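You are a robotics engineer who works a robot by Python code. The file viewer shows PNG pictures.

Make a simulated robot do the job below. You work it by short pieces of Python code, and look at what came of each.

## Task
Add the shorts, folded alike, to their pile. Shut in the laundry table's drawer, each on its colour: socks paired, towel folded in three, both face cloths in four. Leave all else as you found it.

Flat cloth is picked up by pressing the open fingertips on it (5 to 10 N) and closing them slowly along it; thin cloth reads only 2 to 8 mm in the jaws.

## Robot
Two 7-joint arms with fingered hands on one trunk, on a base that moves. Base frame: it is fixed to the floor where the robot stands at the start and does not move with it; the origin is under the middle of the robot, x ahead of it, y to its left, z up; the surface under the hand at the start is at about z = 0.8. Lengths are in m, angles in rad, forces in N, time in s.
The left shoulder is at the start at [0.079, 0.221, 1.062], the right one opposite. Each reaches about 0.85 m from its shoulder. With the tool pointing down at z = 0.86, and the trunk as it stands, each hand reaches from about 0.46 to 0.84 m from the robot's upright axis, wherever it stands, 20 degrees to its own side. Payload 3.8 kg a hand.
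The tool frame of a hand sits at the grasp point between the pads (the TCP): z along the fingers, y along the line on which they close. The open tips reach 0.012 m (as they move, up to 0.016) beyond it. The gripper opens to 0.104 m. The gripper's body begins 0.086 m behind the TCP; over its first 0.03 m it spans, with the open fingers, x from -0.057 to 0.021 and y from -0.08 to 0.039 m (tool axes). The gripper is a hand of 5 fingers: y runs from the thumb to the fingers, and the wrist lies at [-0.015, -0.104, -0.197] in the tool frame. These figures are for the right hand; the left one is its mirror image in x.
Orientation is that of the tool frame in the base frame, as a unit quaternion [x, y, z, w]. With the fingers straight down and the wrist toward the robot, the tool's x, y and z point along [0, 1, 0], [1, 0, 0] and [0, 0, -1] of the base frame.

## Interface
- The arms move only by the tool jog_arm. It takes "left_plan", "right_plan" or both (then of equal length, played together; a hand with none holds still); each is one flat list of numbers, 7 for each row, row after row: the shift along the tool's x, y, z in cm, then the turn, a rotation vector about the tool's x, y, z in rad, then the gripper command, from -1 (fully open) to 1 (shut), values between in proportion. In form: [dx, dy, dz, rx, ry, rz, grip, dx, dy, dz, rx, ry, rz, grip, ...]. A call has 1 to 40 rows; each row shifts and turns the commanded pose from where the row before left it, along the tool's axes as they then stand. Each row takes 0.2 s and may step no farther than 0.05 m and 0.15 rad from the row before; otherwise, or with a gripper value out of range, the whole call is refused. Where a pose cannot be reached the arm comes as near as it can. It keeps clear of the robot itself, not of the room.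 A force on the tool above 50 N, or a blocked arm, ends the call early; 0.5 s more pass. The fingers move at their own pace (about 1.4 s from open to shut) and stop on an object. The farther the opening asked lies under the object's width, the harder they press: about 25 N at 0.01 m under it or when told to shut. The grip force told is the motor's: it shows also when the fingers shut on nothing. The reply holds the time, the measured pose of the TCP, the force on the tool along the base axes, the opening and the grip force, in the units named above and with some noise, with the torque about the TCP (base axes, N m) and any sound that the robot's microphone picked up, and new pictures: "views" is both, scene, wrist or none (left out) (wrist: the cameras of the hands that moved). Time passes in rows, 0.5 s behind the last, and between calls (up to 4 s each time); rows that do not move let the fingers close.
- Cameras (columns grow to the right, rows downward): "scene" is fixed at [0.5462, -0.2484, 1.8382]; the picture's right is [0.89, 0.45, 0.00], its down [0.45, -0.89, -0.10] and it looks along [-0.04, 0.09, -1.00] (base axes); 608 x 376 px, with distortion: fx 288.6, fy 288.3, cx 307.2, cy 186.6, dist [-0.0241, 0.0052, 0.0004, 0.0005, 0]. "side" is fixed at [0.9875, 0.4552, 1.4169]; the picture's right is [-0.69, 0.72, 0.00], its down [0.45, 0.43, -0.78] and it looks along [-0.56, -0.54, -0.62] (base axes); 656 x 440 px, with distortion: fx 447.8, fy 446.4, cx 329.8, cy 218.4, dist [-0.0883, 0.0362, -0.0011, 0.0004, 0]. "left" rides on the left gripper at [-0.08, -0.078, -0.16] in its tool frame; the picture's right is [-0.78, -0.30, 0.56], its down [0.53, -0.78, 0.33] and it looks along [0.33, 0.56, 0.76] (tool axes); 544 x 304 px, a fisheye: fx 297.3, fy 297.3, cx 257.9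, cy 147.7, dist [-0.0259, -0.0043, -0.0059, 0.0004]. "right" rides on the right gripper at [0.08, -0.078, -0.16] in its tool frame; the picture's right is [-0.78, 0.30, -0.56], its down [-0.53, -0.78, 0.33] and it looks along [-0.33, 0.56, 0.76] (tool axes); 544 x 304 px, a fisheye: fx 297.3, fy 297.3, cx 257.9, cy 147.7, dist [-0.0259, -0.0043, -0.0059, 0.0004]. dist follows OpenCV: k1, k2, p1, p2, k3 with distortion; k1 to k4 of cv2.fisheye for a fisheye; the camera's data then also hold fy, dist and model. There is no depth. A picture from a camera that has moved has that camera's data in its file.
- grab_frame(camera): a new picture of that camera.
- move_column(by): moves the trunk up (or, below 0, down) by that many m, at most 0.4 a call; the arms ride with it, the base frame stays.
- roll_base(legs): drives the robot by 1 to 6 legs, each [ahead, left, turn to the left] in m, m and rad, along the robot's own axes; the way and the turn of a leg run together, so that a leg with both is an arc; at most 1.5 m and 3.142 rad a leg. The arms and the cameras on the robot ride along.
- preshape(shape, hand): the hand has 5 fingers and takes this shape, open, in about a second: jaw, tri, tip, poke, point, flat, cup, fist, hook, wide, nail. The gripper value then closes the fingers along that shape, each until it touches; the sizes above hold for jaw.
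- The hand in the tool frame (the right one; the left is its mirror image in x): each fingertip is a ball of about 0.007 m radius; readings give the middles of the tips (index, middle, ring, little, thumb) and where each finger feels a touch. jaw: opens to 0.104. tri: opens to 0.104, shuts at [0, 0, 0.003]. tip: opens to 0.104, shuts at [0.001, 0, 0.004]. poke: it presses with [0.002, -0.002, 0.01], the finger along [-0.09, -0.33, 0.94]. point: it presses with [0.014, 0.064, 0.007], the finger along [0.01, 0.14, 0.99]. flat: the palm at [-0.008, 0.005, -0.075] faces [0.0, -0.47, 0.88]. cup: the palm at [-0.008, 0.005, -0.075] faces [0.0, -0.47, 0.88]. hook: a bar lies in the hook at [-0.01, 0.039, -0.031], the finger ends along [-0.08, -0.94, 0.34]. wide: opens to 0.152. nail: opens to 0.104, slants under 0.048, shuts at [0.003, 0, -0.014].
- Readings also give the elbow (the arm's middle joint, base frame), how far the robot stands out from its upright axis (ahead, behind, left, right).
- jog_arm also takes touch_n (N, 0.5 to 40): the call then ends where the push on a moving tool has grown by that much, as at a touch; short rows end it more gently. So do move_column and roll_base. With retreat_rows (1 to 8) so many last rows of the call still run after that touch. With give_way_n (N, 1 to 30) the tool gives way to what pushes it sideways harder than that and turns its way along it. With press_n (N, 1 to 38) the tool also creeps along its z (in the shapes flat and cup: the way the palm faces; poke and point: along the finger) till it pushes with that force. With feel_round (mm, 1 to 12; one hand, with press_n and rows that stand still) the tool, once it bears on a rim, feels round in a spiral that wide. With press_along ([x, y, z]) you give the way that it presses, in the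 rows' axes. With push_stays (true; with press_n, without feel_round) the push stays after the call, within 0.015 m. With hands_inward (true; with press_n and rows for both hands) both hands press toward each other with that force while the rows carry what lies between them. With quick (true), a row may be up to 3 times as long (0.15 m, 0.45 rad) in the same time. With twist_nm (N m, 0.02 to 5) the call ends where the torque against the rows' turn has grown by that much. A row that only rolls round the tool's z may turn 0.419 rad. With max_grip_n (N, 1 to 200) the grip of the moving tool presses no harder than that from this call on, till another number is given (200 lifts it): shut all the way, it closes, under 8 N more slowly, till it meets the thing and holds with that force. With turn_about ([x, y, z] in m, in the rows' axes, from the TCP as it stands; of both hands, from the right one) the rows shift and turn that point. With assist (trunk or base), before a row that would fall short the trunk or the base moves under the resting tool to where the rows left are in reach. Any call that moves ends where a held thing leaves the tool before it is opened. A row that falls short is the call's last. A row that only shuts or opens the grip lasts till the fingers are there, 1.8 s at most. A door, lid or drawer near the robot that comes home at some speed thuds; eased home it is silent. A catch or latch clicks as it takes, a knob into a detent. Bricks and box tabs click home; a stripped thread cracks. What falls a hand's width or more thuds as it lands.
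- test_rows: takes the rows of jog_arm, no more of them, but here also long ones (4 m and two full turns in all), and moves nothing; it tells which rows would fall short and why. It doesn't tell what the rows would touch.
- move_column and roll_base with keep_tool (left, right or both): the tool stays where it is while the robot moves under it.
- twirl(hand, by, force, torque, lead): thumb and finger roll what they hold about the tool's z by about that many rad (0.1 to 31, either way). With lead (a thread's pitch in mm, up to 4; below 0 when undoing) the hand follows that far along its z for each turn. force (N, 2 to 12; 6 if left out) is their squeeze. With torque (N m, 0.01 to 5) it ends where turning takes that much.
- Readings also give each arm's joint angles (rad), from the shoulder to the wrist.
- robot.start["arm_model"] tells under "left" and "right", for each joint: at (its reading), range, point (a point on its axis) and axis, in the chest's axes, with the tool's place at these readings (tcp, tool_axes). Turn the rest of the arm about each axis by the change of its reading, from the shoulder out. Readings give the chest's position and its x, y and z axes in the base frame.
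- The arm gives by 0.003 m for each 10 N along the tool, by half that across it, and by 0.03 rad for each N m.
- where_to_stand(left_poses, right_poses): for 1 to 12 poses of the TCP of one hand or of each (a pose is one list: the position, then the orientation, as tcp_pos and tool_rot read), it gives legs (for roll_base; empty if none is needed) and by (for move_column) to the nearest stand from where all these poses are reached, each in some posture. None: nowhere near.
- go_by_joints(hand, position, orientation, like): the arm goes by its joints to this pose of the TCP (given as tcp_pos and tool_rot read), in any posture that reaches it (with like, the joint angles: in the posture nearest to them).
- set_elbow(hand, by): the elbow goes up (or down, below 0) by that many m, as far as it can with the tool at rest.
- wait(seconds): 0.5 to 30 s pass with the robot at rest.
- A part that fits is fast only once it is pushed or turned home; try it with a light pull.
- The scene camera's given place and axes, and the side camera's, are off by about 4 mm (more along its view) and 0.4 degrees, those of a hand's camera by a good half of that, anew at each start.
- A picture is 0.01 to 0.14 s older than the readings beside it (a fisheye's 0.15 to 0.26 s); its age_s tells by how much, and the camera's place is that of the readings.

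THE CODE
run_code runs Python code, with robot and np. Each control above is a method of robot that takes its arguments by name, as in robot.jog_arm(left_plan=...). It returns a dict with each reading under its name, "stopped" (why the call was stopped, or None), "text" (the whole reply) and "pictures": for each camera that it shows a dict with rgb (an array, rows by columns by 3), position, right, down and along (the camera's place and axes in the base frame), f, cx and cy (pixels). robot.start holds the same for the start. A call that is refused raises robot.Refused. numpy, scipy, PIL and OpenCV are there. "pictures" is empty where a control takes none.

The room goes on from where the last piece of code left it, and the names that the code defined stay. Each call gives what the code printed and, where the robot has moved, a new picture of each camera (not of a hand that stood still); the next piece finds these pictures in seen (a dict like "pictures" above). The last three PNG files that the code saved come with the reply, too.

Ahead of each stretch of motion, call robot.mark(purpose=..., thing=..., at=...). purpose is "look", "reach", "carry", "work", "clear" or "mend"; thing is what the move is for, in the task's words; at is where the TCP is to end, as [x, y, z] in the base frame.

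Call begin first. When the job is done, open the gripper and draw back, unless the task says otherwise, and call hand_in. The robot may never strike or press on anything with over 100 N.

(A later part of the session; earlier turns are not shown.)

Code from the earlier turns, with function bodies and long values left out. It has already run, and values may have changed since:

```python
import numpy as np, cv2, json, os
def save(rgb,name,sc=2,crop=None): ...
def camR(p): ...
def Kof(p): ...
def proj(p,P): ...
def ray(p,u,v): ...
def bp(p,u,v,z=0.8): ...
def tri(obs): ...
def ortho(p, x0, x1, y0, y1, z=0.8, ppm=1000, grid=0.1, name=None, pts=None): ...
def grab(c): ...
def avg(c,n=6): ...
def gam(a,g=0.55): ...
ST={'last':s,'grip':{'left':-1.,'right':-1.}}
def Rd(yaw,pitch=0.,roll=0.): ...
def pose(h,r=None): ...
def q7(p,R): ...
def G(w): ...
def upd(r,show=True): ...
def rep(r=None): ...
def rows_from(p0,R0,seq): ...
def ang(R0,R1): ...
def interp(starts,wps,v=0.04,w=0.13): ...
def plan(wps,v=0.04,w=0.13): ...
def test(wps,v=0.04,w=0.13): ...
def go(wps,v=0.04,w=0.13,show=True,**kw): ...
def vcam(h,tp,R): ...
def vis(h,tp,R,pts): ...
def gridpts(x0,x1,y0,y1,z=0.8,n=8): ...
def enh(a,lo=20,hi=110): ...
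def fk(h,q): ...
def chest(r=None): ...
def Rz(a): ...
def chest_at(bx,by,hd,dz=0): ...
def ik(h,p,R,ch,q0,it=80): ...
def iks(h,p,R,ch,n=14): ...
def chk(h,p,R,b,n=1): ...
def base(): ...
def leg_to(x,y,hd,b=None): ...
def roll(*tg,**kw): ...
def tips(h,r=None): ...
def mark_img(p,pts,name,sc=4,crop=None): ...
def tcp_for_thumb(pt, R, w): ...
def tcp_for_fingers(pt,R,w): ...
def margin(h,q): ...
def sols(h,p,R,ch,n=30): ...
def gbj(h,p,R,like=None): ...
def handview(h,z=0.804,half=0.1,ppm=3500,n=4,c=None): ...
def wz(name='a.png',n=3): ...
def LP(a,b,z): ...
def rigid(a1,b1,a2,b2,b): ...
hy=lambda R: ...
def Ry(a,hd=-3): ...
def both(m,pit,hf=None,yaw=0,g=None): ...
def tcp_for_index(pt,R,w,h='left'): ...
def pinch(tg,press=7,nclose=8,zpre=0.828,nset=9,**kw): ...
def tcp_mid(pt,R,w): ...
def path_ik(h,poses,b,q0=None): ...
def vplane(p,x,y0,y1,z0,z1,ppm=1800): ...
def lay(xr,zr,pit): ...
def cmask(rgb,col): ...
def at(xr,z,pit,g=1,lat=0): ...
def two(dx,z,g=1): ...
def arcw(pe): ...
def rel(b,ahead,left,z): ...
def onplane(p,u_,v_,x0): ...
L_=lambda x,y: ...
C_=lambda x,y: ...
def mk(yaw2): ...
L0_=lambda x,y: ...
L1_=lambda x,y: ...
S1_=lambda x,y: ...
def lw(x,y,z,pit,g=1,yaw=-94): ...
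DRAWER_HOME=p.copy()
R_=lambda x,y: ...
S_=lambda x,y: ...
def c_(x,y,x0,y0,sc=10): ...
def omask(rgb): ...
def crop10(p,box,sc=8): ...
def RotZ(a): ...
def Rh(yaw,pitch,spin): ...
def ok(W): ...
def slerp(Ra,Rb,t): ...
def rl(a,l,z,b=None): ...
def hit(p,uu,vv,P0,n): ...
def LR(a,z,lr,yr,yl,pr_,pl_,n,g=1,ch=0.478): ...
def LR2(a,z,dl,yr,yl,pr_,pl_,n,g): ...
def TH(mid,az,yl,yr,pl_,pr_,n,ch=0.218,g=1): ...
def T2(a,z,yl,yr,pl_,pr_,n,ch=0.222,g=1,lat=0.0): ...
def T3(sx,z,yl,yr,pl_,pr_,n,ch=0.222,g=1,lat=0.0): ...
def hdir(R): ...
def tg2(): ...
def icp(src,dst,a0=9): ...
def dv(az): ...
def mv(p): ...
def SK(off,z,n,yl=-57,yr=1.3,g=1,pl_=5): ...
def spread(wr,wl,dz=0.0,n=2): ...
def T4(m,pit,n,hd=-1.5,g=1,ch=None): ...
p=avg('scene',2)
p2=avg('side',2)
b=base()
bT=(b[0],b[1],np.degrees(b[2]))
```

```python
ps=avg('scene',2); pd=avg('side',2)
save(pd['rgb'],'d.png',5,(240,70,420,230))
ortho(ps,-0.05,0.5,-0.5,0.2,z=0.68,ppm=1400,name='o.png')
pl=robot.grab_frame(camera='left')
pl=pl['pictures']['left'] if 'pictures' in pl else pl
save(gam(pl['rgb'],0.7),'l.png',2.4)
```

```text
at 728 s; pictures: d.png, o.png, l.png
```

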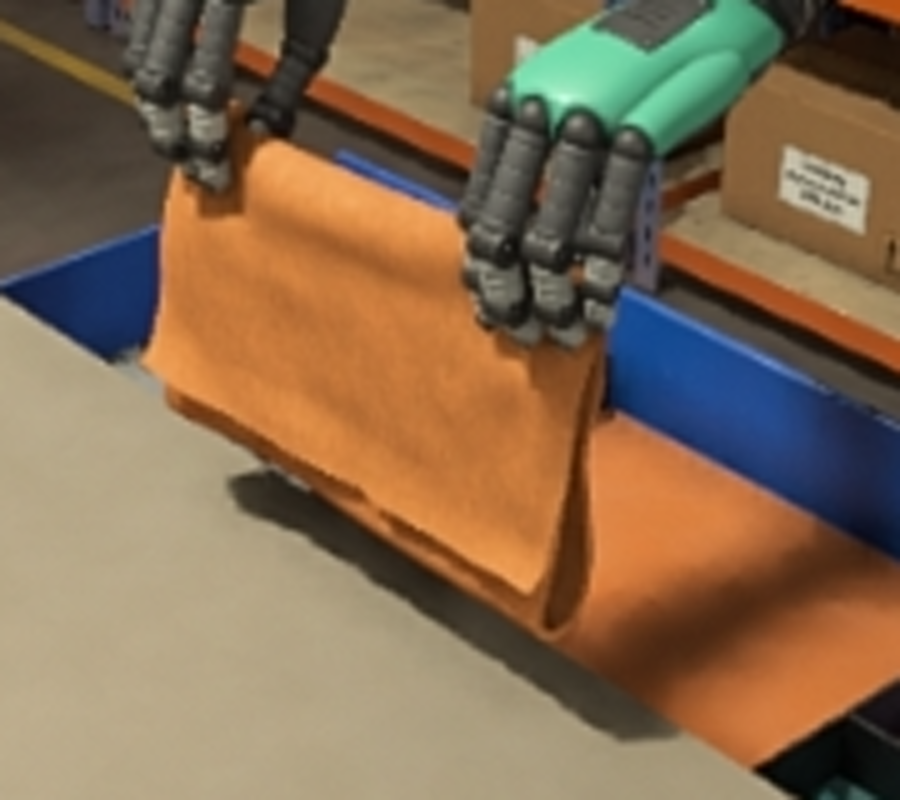

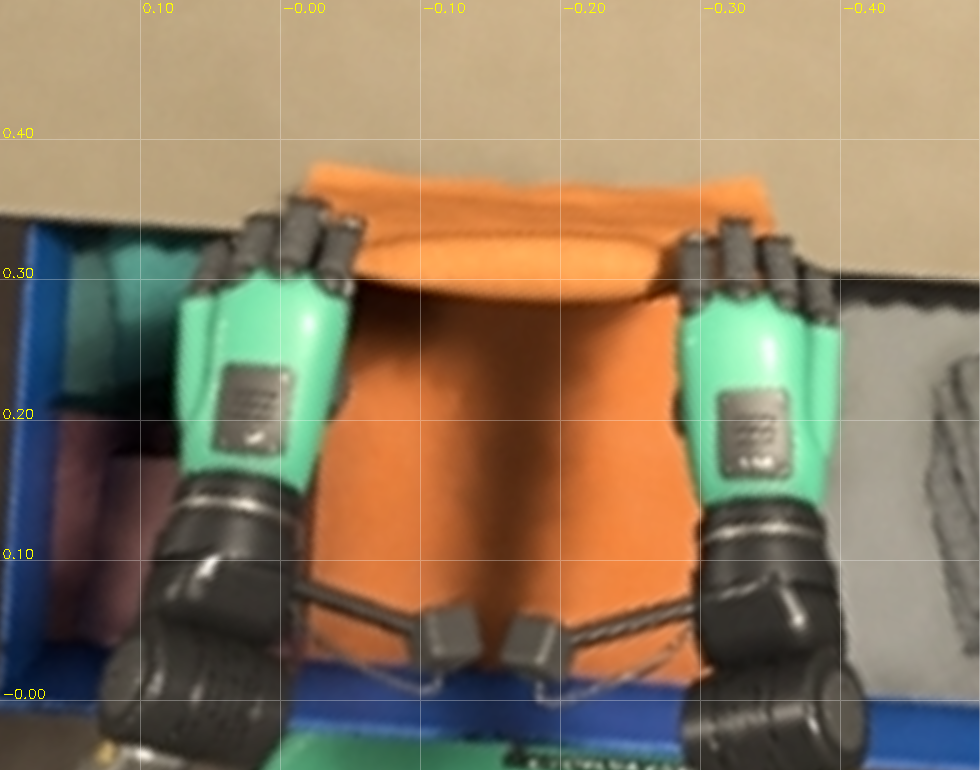

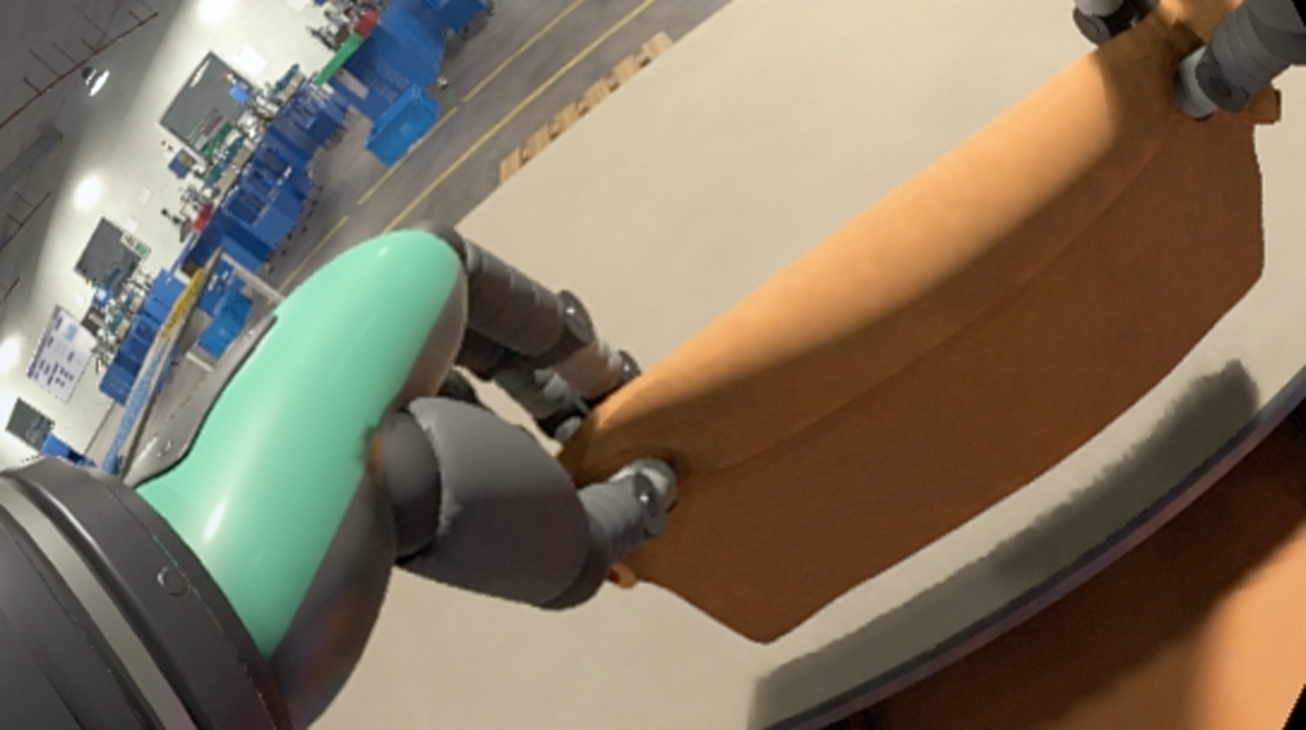

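```python
CH=0.193
def cy(x): return -0.192-(x-0.28)*0.0699
robot.mark(purpose='carry',thing='towel',at=[0.115,-0.18,0.708])
W=[T4((0.360,-0.193,0.984),16,2,-4),T4((0.335,-0.194,0.978),15,2,-4),T4((0.308,-0.194,0.958),14,2,-4),T4((0.293,-0.193,0.925),12,2,-4),T4((0.288,cy(0.288),0.88),10,2,-4),T4((0.286,cy(0.286),0.848),9,2,-4),T4((0.286,cy(0.286),0.838),9,2,-4)]
if ok(W): r=go(W)
pd=avg('side',2); save(pd['rgb'],'d.png',5,(260,90,440,250))
```

```text
t 730.7 stopped: None base [-0.413, -0.1317, -0.063] chest [-0.3757, -0.135, 1.0717]
  left [ 0.2943 -0.0934  0.8385] yaw -7.6 z [ 0.15 -0.02 -0.99] F [-0.6, -2.7, -0.3] w 0.0085 gf 20.0 elb [-0.0542, 0.1862, 1.0138]
  right [ 0.2804 -0.2869  0.837 ] yaw -0.4 z [ 0.16 -0.   -0.99] F [0.8, 2.7, -0.1] w 0.0109 gf 20.1 elb [-0.1042, -0.5112, 1.0314]
   | left joints allow a turn about the tool's z of: [1.571, -1.571]
   | right joints allow a turn about the tool's z of: [1.571, -1.571]
at 731 s; pictures: scene, right, left, side, d.png
```

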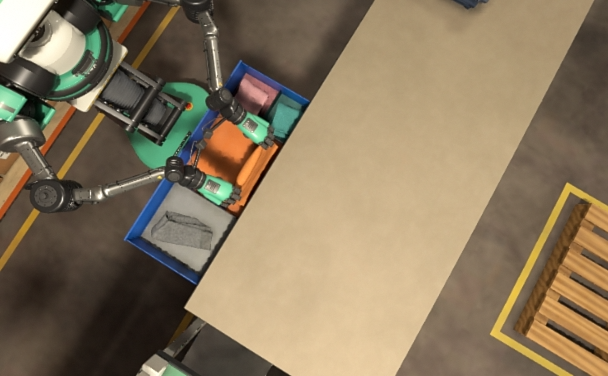

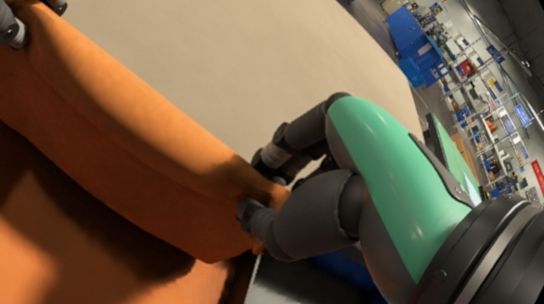

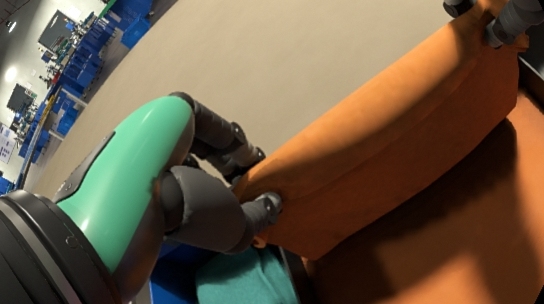

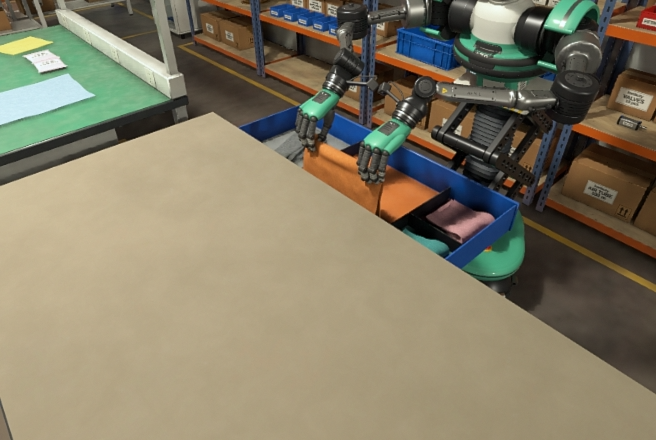

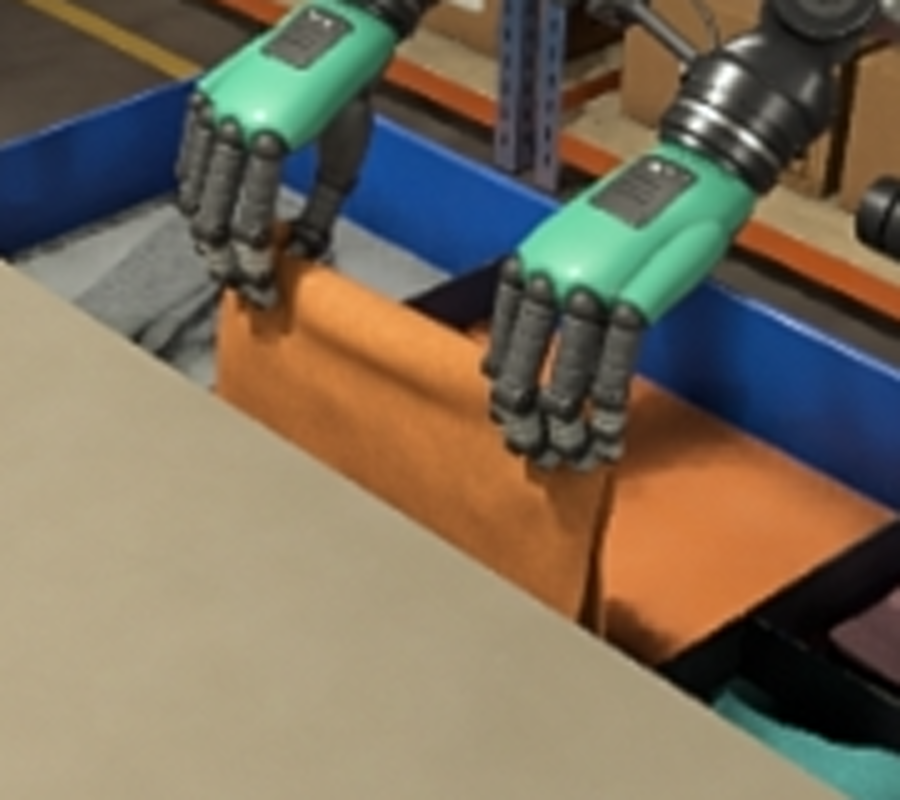

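```python
robot.mark(purpose='carry',thing='towel',at=[0.118,-0.181,0.709])
pts=[(0.278,0.833,8,1),(0.258,0.82,7,2),(0.225,0.801,5,2),(0.19,0.780,2,2),(0.16,0.756,-2,2),(0.136,0.731,-5,2),(0.120,0.713,-8,2),(0.118,0.709,-8,1)]
W=[T4((x,cy(x),z),p,n,-4) for x,z,p,n in pts]
if ok(W): r=go(W)
ps=avg('scene',2); ortho(ps,-0.05,0.45,-0.45,0.1,z=0.69,ppm=1600,name='o.png')
pd=avg('side',2); save(pd['rgb'],'d.png',5,(290,100,470,260))
```

```text
t 734.5 stopped: None base [-0.413, -0.1317, -0.063] chest [-0.3758, -0.1351, 1.0712]
  left [ 0.1255 -0.0847  0.7082] yaw -7.6 z [-0.14  0.02 -0.99] F [0.0, -2.1, 0.6] w 0.0065 gf 19.6 elb [-0.0877, 0.2366, 0.9707]
  right [ 0.1095 -0.2777  0.711 ] yaw -0.6 z [-0.14  0.01 -0.99] F [0.8, 1.2, -0.6] w 0.0103 gf 20.0 elb [-0.1471, -0.5556, 0.9978]
   | left joints allow a turn about the tool's z of: [2.618, -2.443]
   | right joints allow a turn about the tool's z of: [2.443, -2.967]
at 734 s; pictures: scene, right, left, side, o.png, d.png
```

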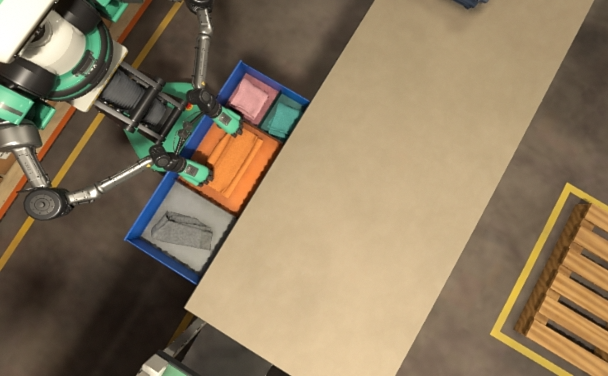

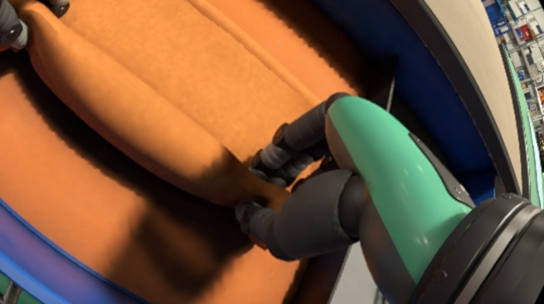

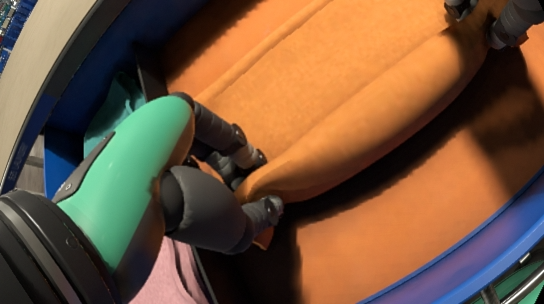

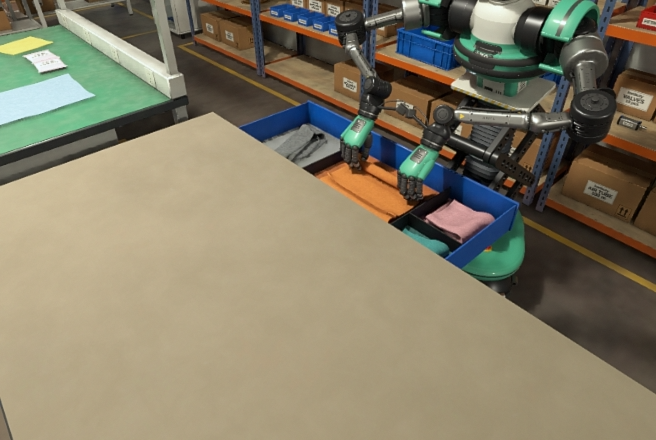

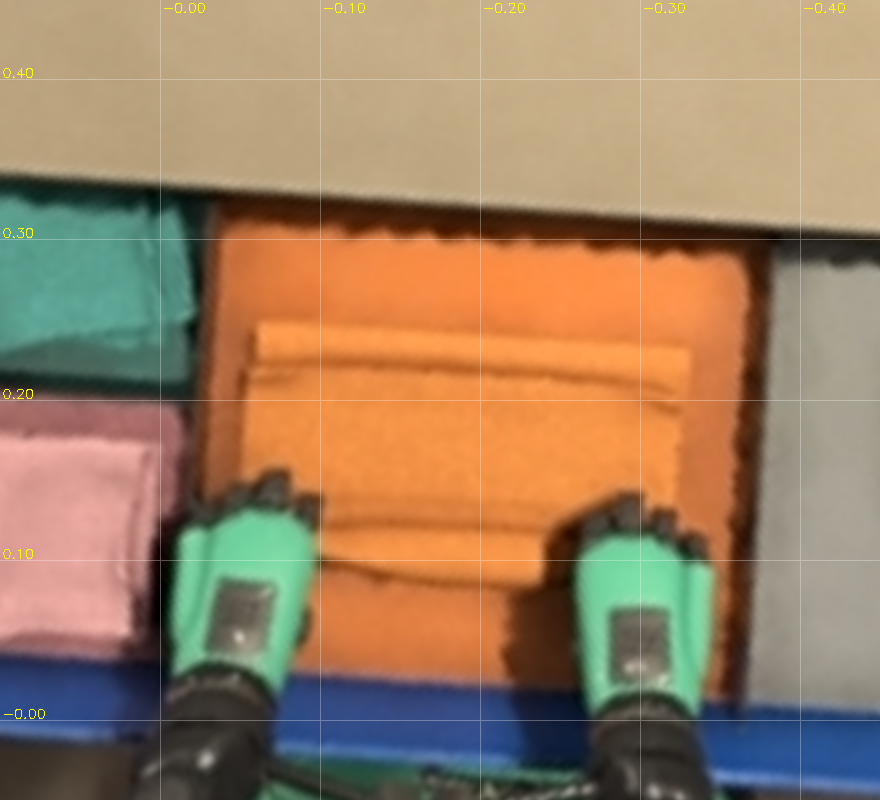

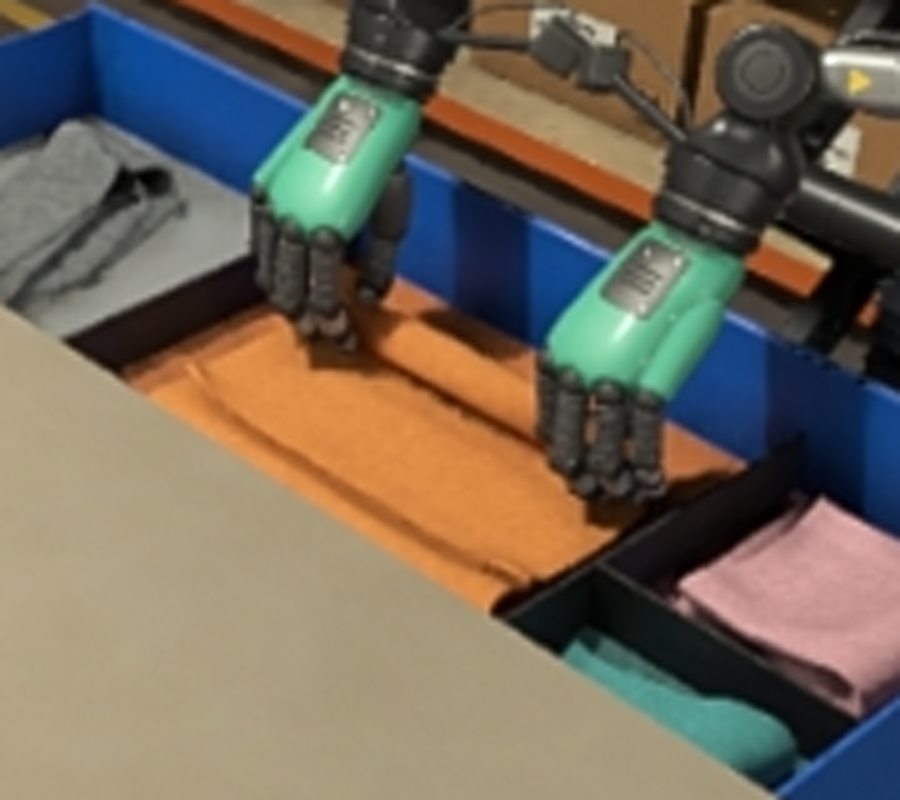

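```python
robot.mark(purpose='clear',thing='towel',at=[0.10,-0.18,0.77])
W=[T4((0.102,cy(0.102),0.711),-8,3,-4,g=G(0.052)),T4((0.100,cy(0.10),0.716),-8,1,-4,g=G(0.056)),T4((0.102,cy(0.102),0.765),-6,3,-4,g=G(0.056))]
if ok(W): r=go(W)
ps=avg('scene',2); ortho(ps,-0.05,0.45,-0.45,0.1,z=0.69,ppm=1600,name='o.png')
pd=avg('side',2); save(pd['rgb'],'d.png',5,(290,100,470,260))
```

```text
t 736.4 stopped: None base [-0.413, -0.1317, -0.063] chest [-0.376, -0.1351, 1.0714]
  left [ 0.1076 -0.0828  0.767 ] yaw -7.4 z [-0.1   0.01 -1.  ] F [0.3, 0.2, 0.0] w 0.0547 gf 0.0 elb [-0.0983, 0.2499, 0.9902]
  right [ 0.0957 -0.2751  0.7642] yaw -0.4 z [-0.1 -0.  -1. ] F [-0.2, -0.2, 0.0] w 0.0547 gf 0.0 elb [-0.1564, -0.5706, 1.0134]
   | left joints allow a turn about the tool's z of: [3.665, -2.094]
   | right joints allow a turn about the tool's z of: [2.094, -3.665]
at 736 s; pictures: scene, right, left, side, o.png, d.png
```

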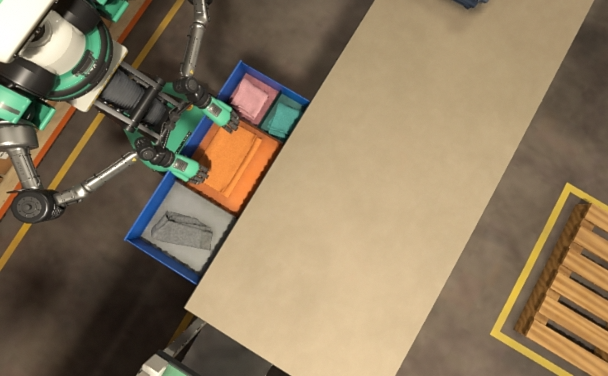

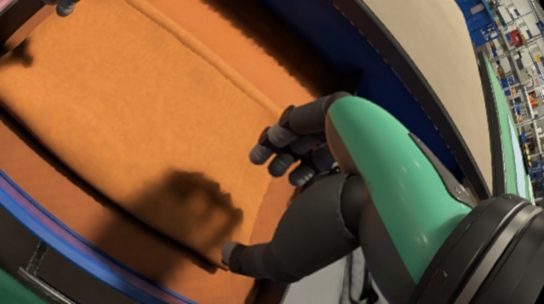

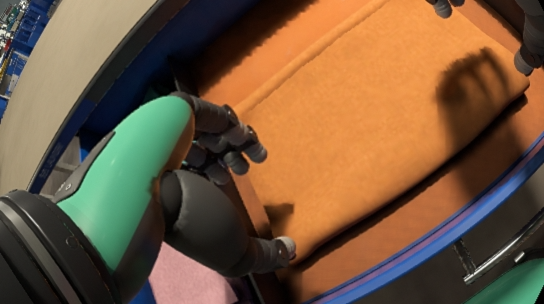

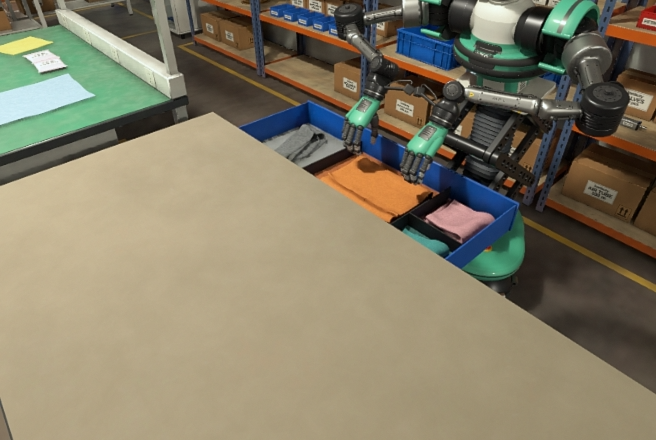

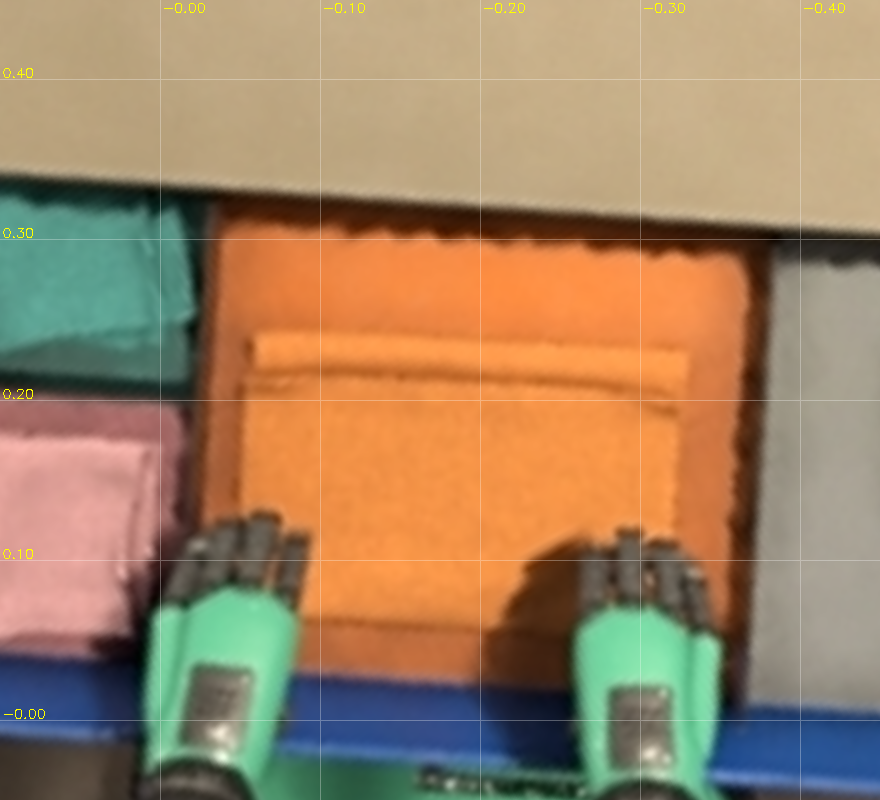

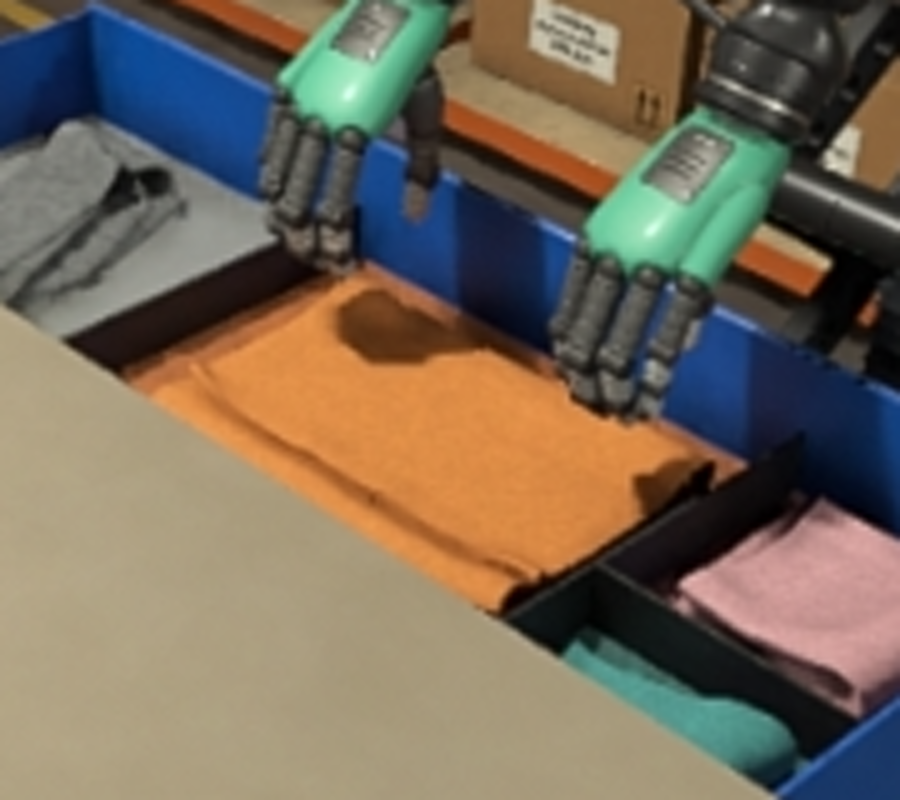

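```python
u=np.array([0.9976,-0.0698,0]); npv=np.array([0.0698,0.9976,0])
print(DRAWER_HOME)
C0=np.array(DRAWER_HOME)-0.334*u
for off in (0,-0.05):
  for pit in (45,60):
    print(off,pit)
    c=C0+off*npv
    path_ik('right',[((0.08,-0.29,0.82),Rd(-2,10)),(c+[-0.01,0.01,0.10],Rd(-4,pit-15)),(c-0.03*u+[0,0,0.05],Rd(-4,pit)),(c-0.025*u,Rd(-4,pit)),(c+0.15*u,Rd(-4,pit)),(c+0.334*u,Rd(-4,pit))],bT)
```

```text
[ 0.3192 -0.3859  0.7218]
0 45
   right [ 0.08 -0.29  0.82] [ 1.61  1.02 -1.6   2.33  0.55 -1.32  1.43] err 0.000 m 0.19 [-0.19 -0.6   1.03]
   right [-0.024 -0.353  0.822] [ 1.88  1.15 -2.47  2.47 -0.43 -1.36  2.04] err 0.080 m 0.04 [-0.23 -0.62  1.05]
   right [-0.044 -0.36   0.772] [ 1.53  1.21 -2.53  2.47 -1.02 -1.61  2.11] err 0.017 m 0.04 [-0.26 -0.63  1.01]
   right [-0.039 -0.361  0.722] [ 1.46  1.12 -2.51  2.37 -0.98 -1.64  2.17] err 0.000 m 0.06 [-0.24 -0.62  0.99]
   right [ 0.136 -0.373  0.722] [ 1.64  0.95 -2.29  2.01 -0.62 -1.28  2.26] err 0.000 m 0.28 [-0.18 -0.59  1.01]
   right [ 0.319 -0.386  0.722] [ 1.63  0.6  -2.16  1.3  -0.47 -0.87  2.4 ] err 0.000 m 0.41 [-0.11 -0.52  1.  ]
0 60
   right [ 0.08 -0.29  0.82] [ 1.61  1.02 -1.6   2.33  0.55 -1.32  1.43] err 0.000 m 0.19 [-0.19 -0.6   1.03]
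   right [-0.024 -0.353  0.822] [ 1.47  1.22 -2.32  2.47 -0.96 -1.55  2.04] err 0.050 m 0.04 [-0.26 -0.63  1.  ]
   right [-0.044 -0.36   0.772] [ 1.32  1.16 -2.41  2.36 -1.28 -1.76  2.12] err 0.000 m 0.15 [-0.25 -0.62  0.98]
   right [-0.039 -0.361  0.722] [ 1.23  1.02 -2.38  2.17 -1.24 -1.83  2.21] err 0.000 m 0.18 [-0.23 -0.6   0.95]
   right [ 0.136 -0.373  0.722] [ 1.42  0.89 -2.19  1.85 -0.92 -1.48  2.35] err 0.000 m 0.37 [-0.18 -0.58  0.97]
   right [ 0.319 -0.386  0.722] [ 1.45  0.55 -2.07  1.15 -0.79 -1.08  2.58] err 0.000 m 0.42 [-0.11 -0.5   0.95]
-0.05 45
   right [ 0.08 -0.29  0.82] [ 1.61  1.02 -1.6   2.33  0.55 -1.32  1.43] err 0.000 m 0.19 [-0.19 -0.6   1.03]
   right [-0.027 -0.402  0.822] [ 2.01  1.72 -2.53  2.47 -0.57 -0.79  1.86] err 0.075 m 0.04 [-0.39 -0.65  1.03]
   right [-0.047 -0.41   0.772] [ 1.56  1.56 -2.53  2.47 -1.18 -1.29  2.18] err 0.014 m 0.04 [-0.35 -0.65  1.03]
   right [-0.042 -0.411  0.722] [ 1.49  1.38 -2.53  2.36 -1.12 -1.42  2.24] err 0.000 m 0.04 [-0.3  -0.64  1.02]
   right [ 0.132 -0.423  0.722] [ 1.65  1.1  -2.3   2.   -0.73 -1.16  2.31] err 0.000 m 0.26 [-0.22 -0.62  1.02]
   right [ 0.316 -0.436  0.722] [ 1.64  0.7  -2.17  1.29 -0.58 -0.8   2.49] err 0.000 m 0.40 [-0.12 -0.54  1.  ]
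-0.05 60
   right [ 0.08 -0.29  0.82] [ 1.61  1.02 -1.6   2.33  0.55 -1.32  1.43] err 0.000 m 0.19 [-0.19 -0.6   1.03]
   right [-0.027 -0.402  0.822] [ 1.56  1.57 -2.38  2.47 -1.12 -1.22  2.17] err 0.047 m 0.04 [-0.35 -0.65  1.04]
   right [-0.047 -0.41   0.772] [ 1.4   1.37 -2.49  2.35 -1.37 -1.62  2.26] err 0.000 m 0.07 [-0.3  -0.64  1.01]
   right [-0.042 -0.411  0.722] [ 1.32  1.17 -2.48  2.16 -1.3  -1.75  2.33] err 0.000 m 0.09 [-0.26 -0.63  0.98]
   right [ 0.132 -0.423  0.722] [ 1.49  0.99 -2.28  1.84 -0.97 -1.43  2.46] err 0.000 m 0.28 [-0.2  -0.6   0.99]
   right [ 0.316 -0.436  0.722] [ 1.49  0.61 -2.16  1.13 -0.83 -1.06  2.7 ] err 0.000 m 0.31 [-0.12 -0.52  0.97]
at 736 s; pictures: none, as the robot has not moved
```

```python
print([ (k,v) for k,v in ST['last'].items() if 'stands' in k])
ortho(ps,-1.3,0.1,-0.8,0.7,z=0.0,ppm=600,name='o.png')
for bx in (-0.48,-0.51):
    b2=(bx,-0.132+(-0.413-bx)*0.063,-3.6)
    d=np.array([bx+0.413,b2[1]+0.132,0])
    print(b2)
    c=C0; pit=58
    path_ik('right',[(np.array((0.11,-0.30,0.81))+d,Rd(-2,10)),(c+[0.02,0.02,0.09],Rd(-4,35)),(c-0.03*u+[0,0,0.06],Rd(-4,50)),(c-0.025*u,Rd(-4,pit)),(c+0.15*u,Rd(-4,pit)),(c+0.334*u,Rd(-4,pit))],b2)
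```

```text
[('stands out', [0.592, 0.355, 0.464, 0.483])]
(-0.48, -0.127779, -3.6)
   right [ 0.043 -0.296  0.81 ] [ 1.6   1.   -1.6   2.22  0.55 -1.24  1.38] err 0.000 m 0.30 [-0.25 -0.59  1.02]
   right [ 0.006 -0.343  0.812] [ 1.39  1.26 -1.74  2.46 -0.29 -1.23  1.73] err 0.000 m 0.05 [-0.33 -0.63  1.01]
   right [-0.044 -0.36   0.782] [ 1.16  1.3  -1.92  2.42 -0.96 -1.37  2.01] err 0.000 m 0.10 [-0.35 -0.63  0.99]
   right [-0.039 -0.361  0.722] [ 1.05  1.11 -1.97  2.11 -1.18 -1.52  2.18] err 0.000 m 0.40 [-0.33 -0.61  0.95]
   right [ 0.136 -0.373  0.722] [ 1.22  0.88 -1.81  1.67 -0.95 -1.19  2.29] err 0.000 m 0.71 [-0.26 -0.57  0.94]
   right [ 0.319 -0.386  0.722] [ 1.32  0.35 -1.77  0.68 -1.02 -0.77  2.68] err 0.000 m 0.33 [-0.17 -0.44  0.92]
(-0.51, -0.125889, -3.6)
   right [ 0.013 -0.294  0.81 ] [ 1.6   1.   -1.6   2.22  0.55 -1.24  1.38] err 0.000 m 0.30 [-0.28 -0.59  1.02]
   right [ 0.006 -0.343  0.812] [ 1.41  1.21 -1.71  2.37 -0.24 -1.18  1.72] err 0.000 m 0.15 [-0.34 -0.62  1.01]
   right [-0.044 -0.36   0.782] [ 1.19  1.27 -1.86  2.35 -0.89 -1.32  2.01] err 0.000 m 0.16 [-0.37 -0.63  0.99]
   right [-0.039 -0.361  0.722] [ 1.07  1.08 -1.92  2.06 -1.13 -1.46  2.19] err 0.000 m 0.45 [-0.35 -0.6   0.94]
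   right [ 0.136 -0.373  0.722] [ 1.23  0.82 -1.78  1.57 -0.93 -1.13  2.31] err 0.000 m 0.69 [-0.28 -0.56  0.94]
   right [ 0.319 -0.386  0.722] [ 1.28  0.11 -1.61  0.21 -1.38 -0.63  2.96] err 0.007 m 0.04 [-0.19 -0.37  0.91]
at 736 s; pictures: o.png
```

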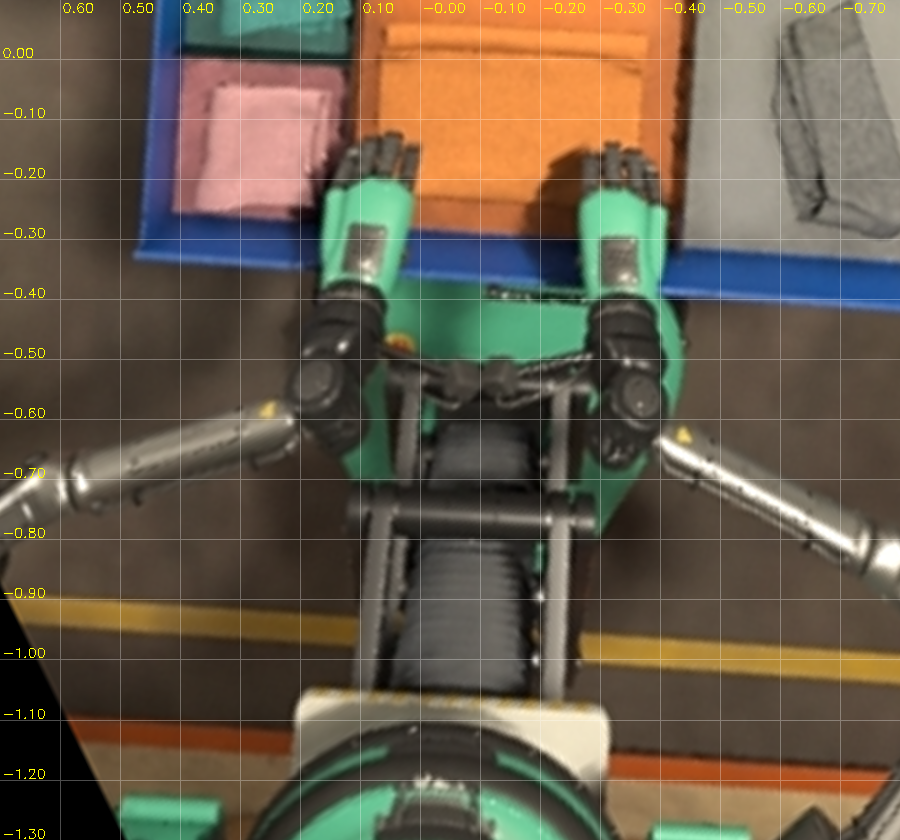

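```python
b2=(-0.483,-0.1276,-3.6)
path_ik('right',[((0.11,-0.29,0.80),Rd(-1,8)),((0.13,-0.33,0.825),Rd(-4,48))],bT)
d=np.array([-0.07,0.0044,0])
path_ik('right',[((0.11,-0.29,0.80)-d*-1,Rd(-1,8)),(np.array((0.13,-0.33,0.825))+d,Rd(-4,48)),((0.0,-0.35,0.82),Rd(-4,58)),((-0.04,-0.36,0.79),Rd(-4,60)),((-0.04,-0.361,0.722),Rd(-4,60)),(DRAWER_HOME+0.004*u,Rd(-4,60))],b2)
W=[{'right':((0.115,-0.285,0.80),Rd(-1,8),G(0.04)),'left':((0.125,-0.07,0.81),Rd(-6,4),G(0.07)),'n':2},
   {'right':((0.135,-0.33,0.825),Rd(-4,48),1),'left':((0.19,0.06,0.90),Rd(0,20),-1),'n':6}]
print(ok(W))
```

```text
right [ 0.11 -0.29  0.8 ] [ 1.6   0.96 -1.6   2.18  0.58 -1.23  1.36] err 0.000 m 0.33 [-0.17 -0.59  1.02]
   right [ 0.13  -0.33   0.825] [ 1.36  1.09 -1.73  2.27 -0.54 -1.27  1.84] err 0.000 m 0.25 [-0.22 -0.61  0.99]
   right [ 0.04  -0.286  0.8  ] [ 1.6   0.96 -1.6   2.18  0.58 -1.23  1.36] err 0.000 m 0.33 [-0.24 -0.59  1.02]
   right [ 0.06  -0.326  0.825] [ 1.36  1.09 -1.73  2.27 -0.54 -1.27  1.84] err 0.000 m 0.25 [-0.29 -0.61  0.99]
   right [ 0.   -0.35  0.82] [ 1.22  1.22 -1.85  2.34 -0.96 -1.39  2.  ] err 0.000 m 0.17 [-0.33 -0.62  0.98]
   right [-0.04 -0.36  0.79] [ 1.12  1.24 -1.94  2.32 -1.16 -1.48  2.08] err 0.000 m 0.20 [-0.35 -0.62  0.98]
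   right [-0.04  -0.361  0.722] [ 1.04  1.09 -1.97  2.08 -1.21 -1.54  2.2 ] err 0.000 m 0.43 [-0.33 -0.61  0.94]
   right [ 0.323 -0.386  0.722] [ 1.31  0.27 -1.8   0.52 -1.09 -0.78  2.79] err 0.000 m 0.21 [-0.17 -0.42  0.91]
True
at 736 s; pictures: scene, side
```

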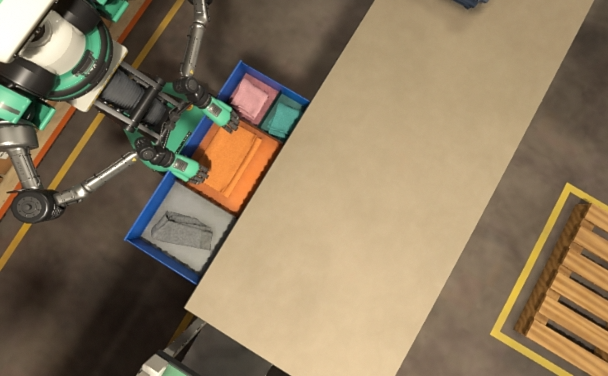

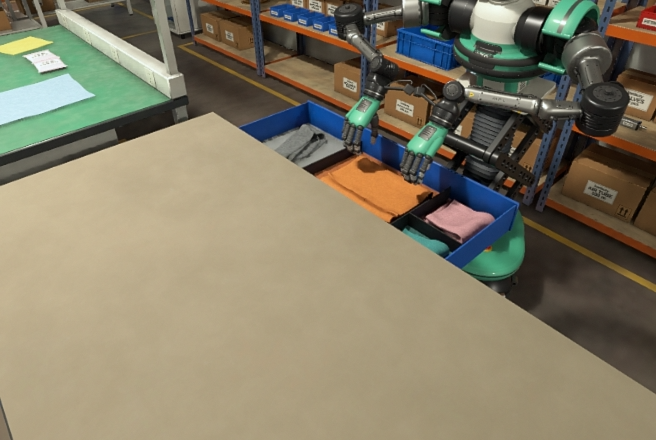

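```python
robot.mark(purpose='reach',thing='drawer',at=[-0.035,-0.361,0.722])
r=go(W,show=False)
print(r['stopped'])
if not r['stopped']:
    r=roll((-0.476,-0.128,-3.6))
    b=base(); bT=(b[0],b[1],np.degrees(b[2])); print(bT)
    W=[{'right':((0.0,-0.352,0.82),Rd(-4,57),1),'n':3},{'right':((-0.036,-0.36,0.792),Rd(-4,60),1),'n':2},{'right':((-0.042,-0.361,0.745),Rd(-4,60),1),'n':2},{'right':((-0.034,-0.361,0.722),Rd(-4,60),1),'n':2}]
    print(ok(W))
ps=avg('scene',3); ortho(ps,-0.1,0.4,-0.75,0.25,z=0.69,ppm=1300,name='o.png')
```

```text
None
t 740.9 stopped: None base [-0.4771, -0.1286, -0.061] chest [-0.4392, -0.1317, 1.0713]
  left [0.1243 0.0642 0.8966] yaw 0.1 z [ 0.34 -0.   -0.94] F [-0.6, -0.4, 0.7] w 0.1036 gf 0.1 elb [-0.2432, 0.3404, 1.0382]
  right [ 0.0732 -0.3272  0.825 ] yaw -4.2 z [ 0.74 -0.06 -0.67] F [-0.1, 0.1, -0.3] w 0.0 gf 20.1 elb [-0.2819, -0.6033, 0.9889]
(np.float64(-0.4771), np.float64(-0.1286), np.float64(-3.4950425502980216))
True
at 741 s; pictures: scene, right, left, side, o.png
```

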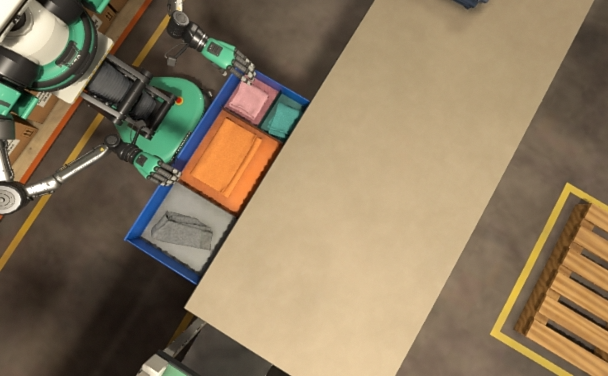

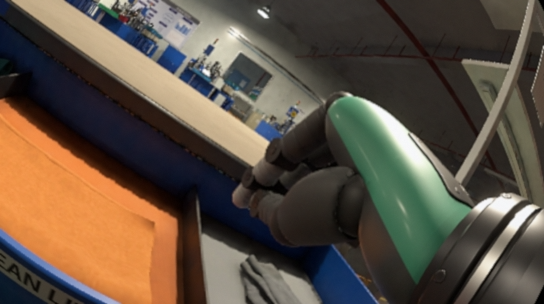

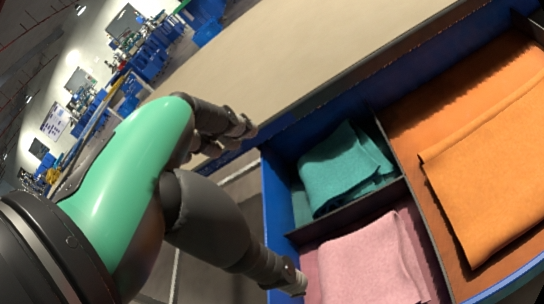

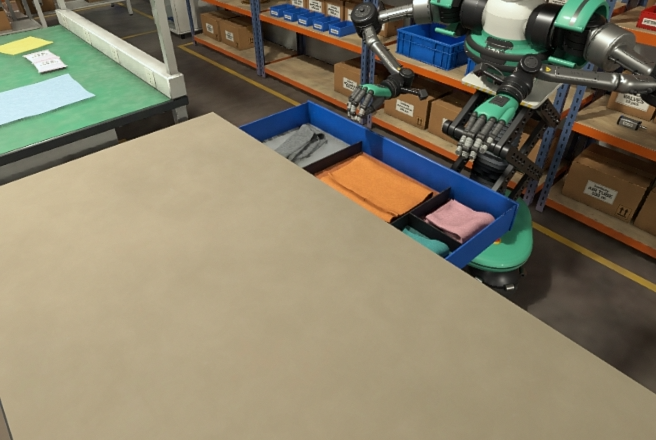

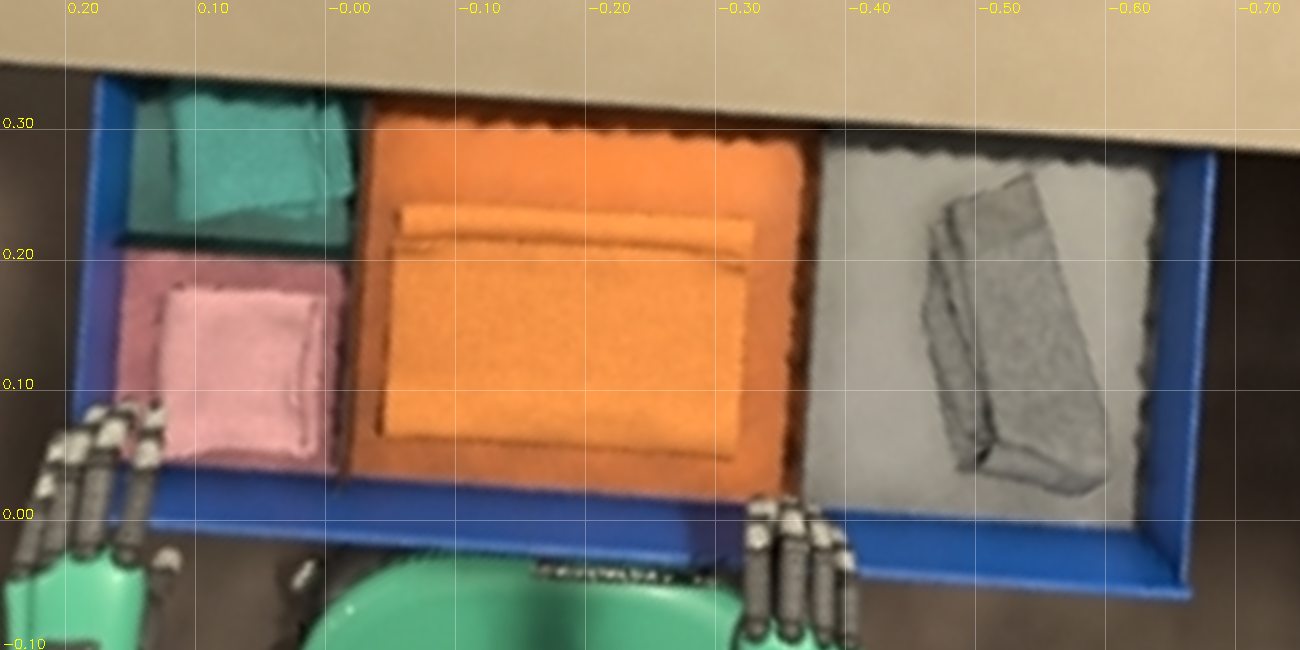

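```python
pl=avg('left',3); save(gam(pl['rgb'],0.75),'l.png',4,(260,20,544,304))
pd=avg('side',3); save(gam(pd['rgb'],0.85),'d.png',4.5,(230,90,530,280))
```

```text
at 741 s; pictures: l.png, d.png
```

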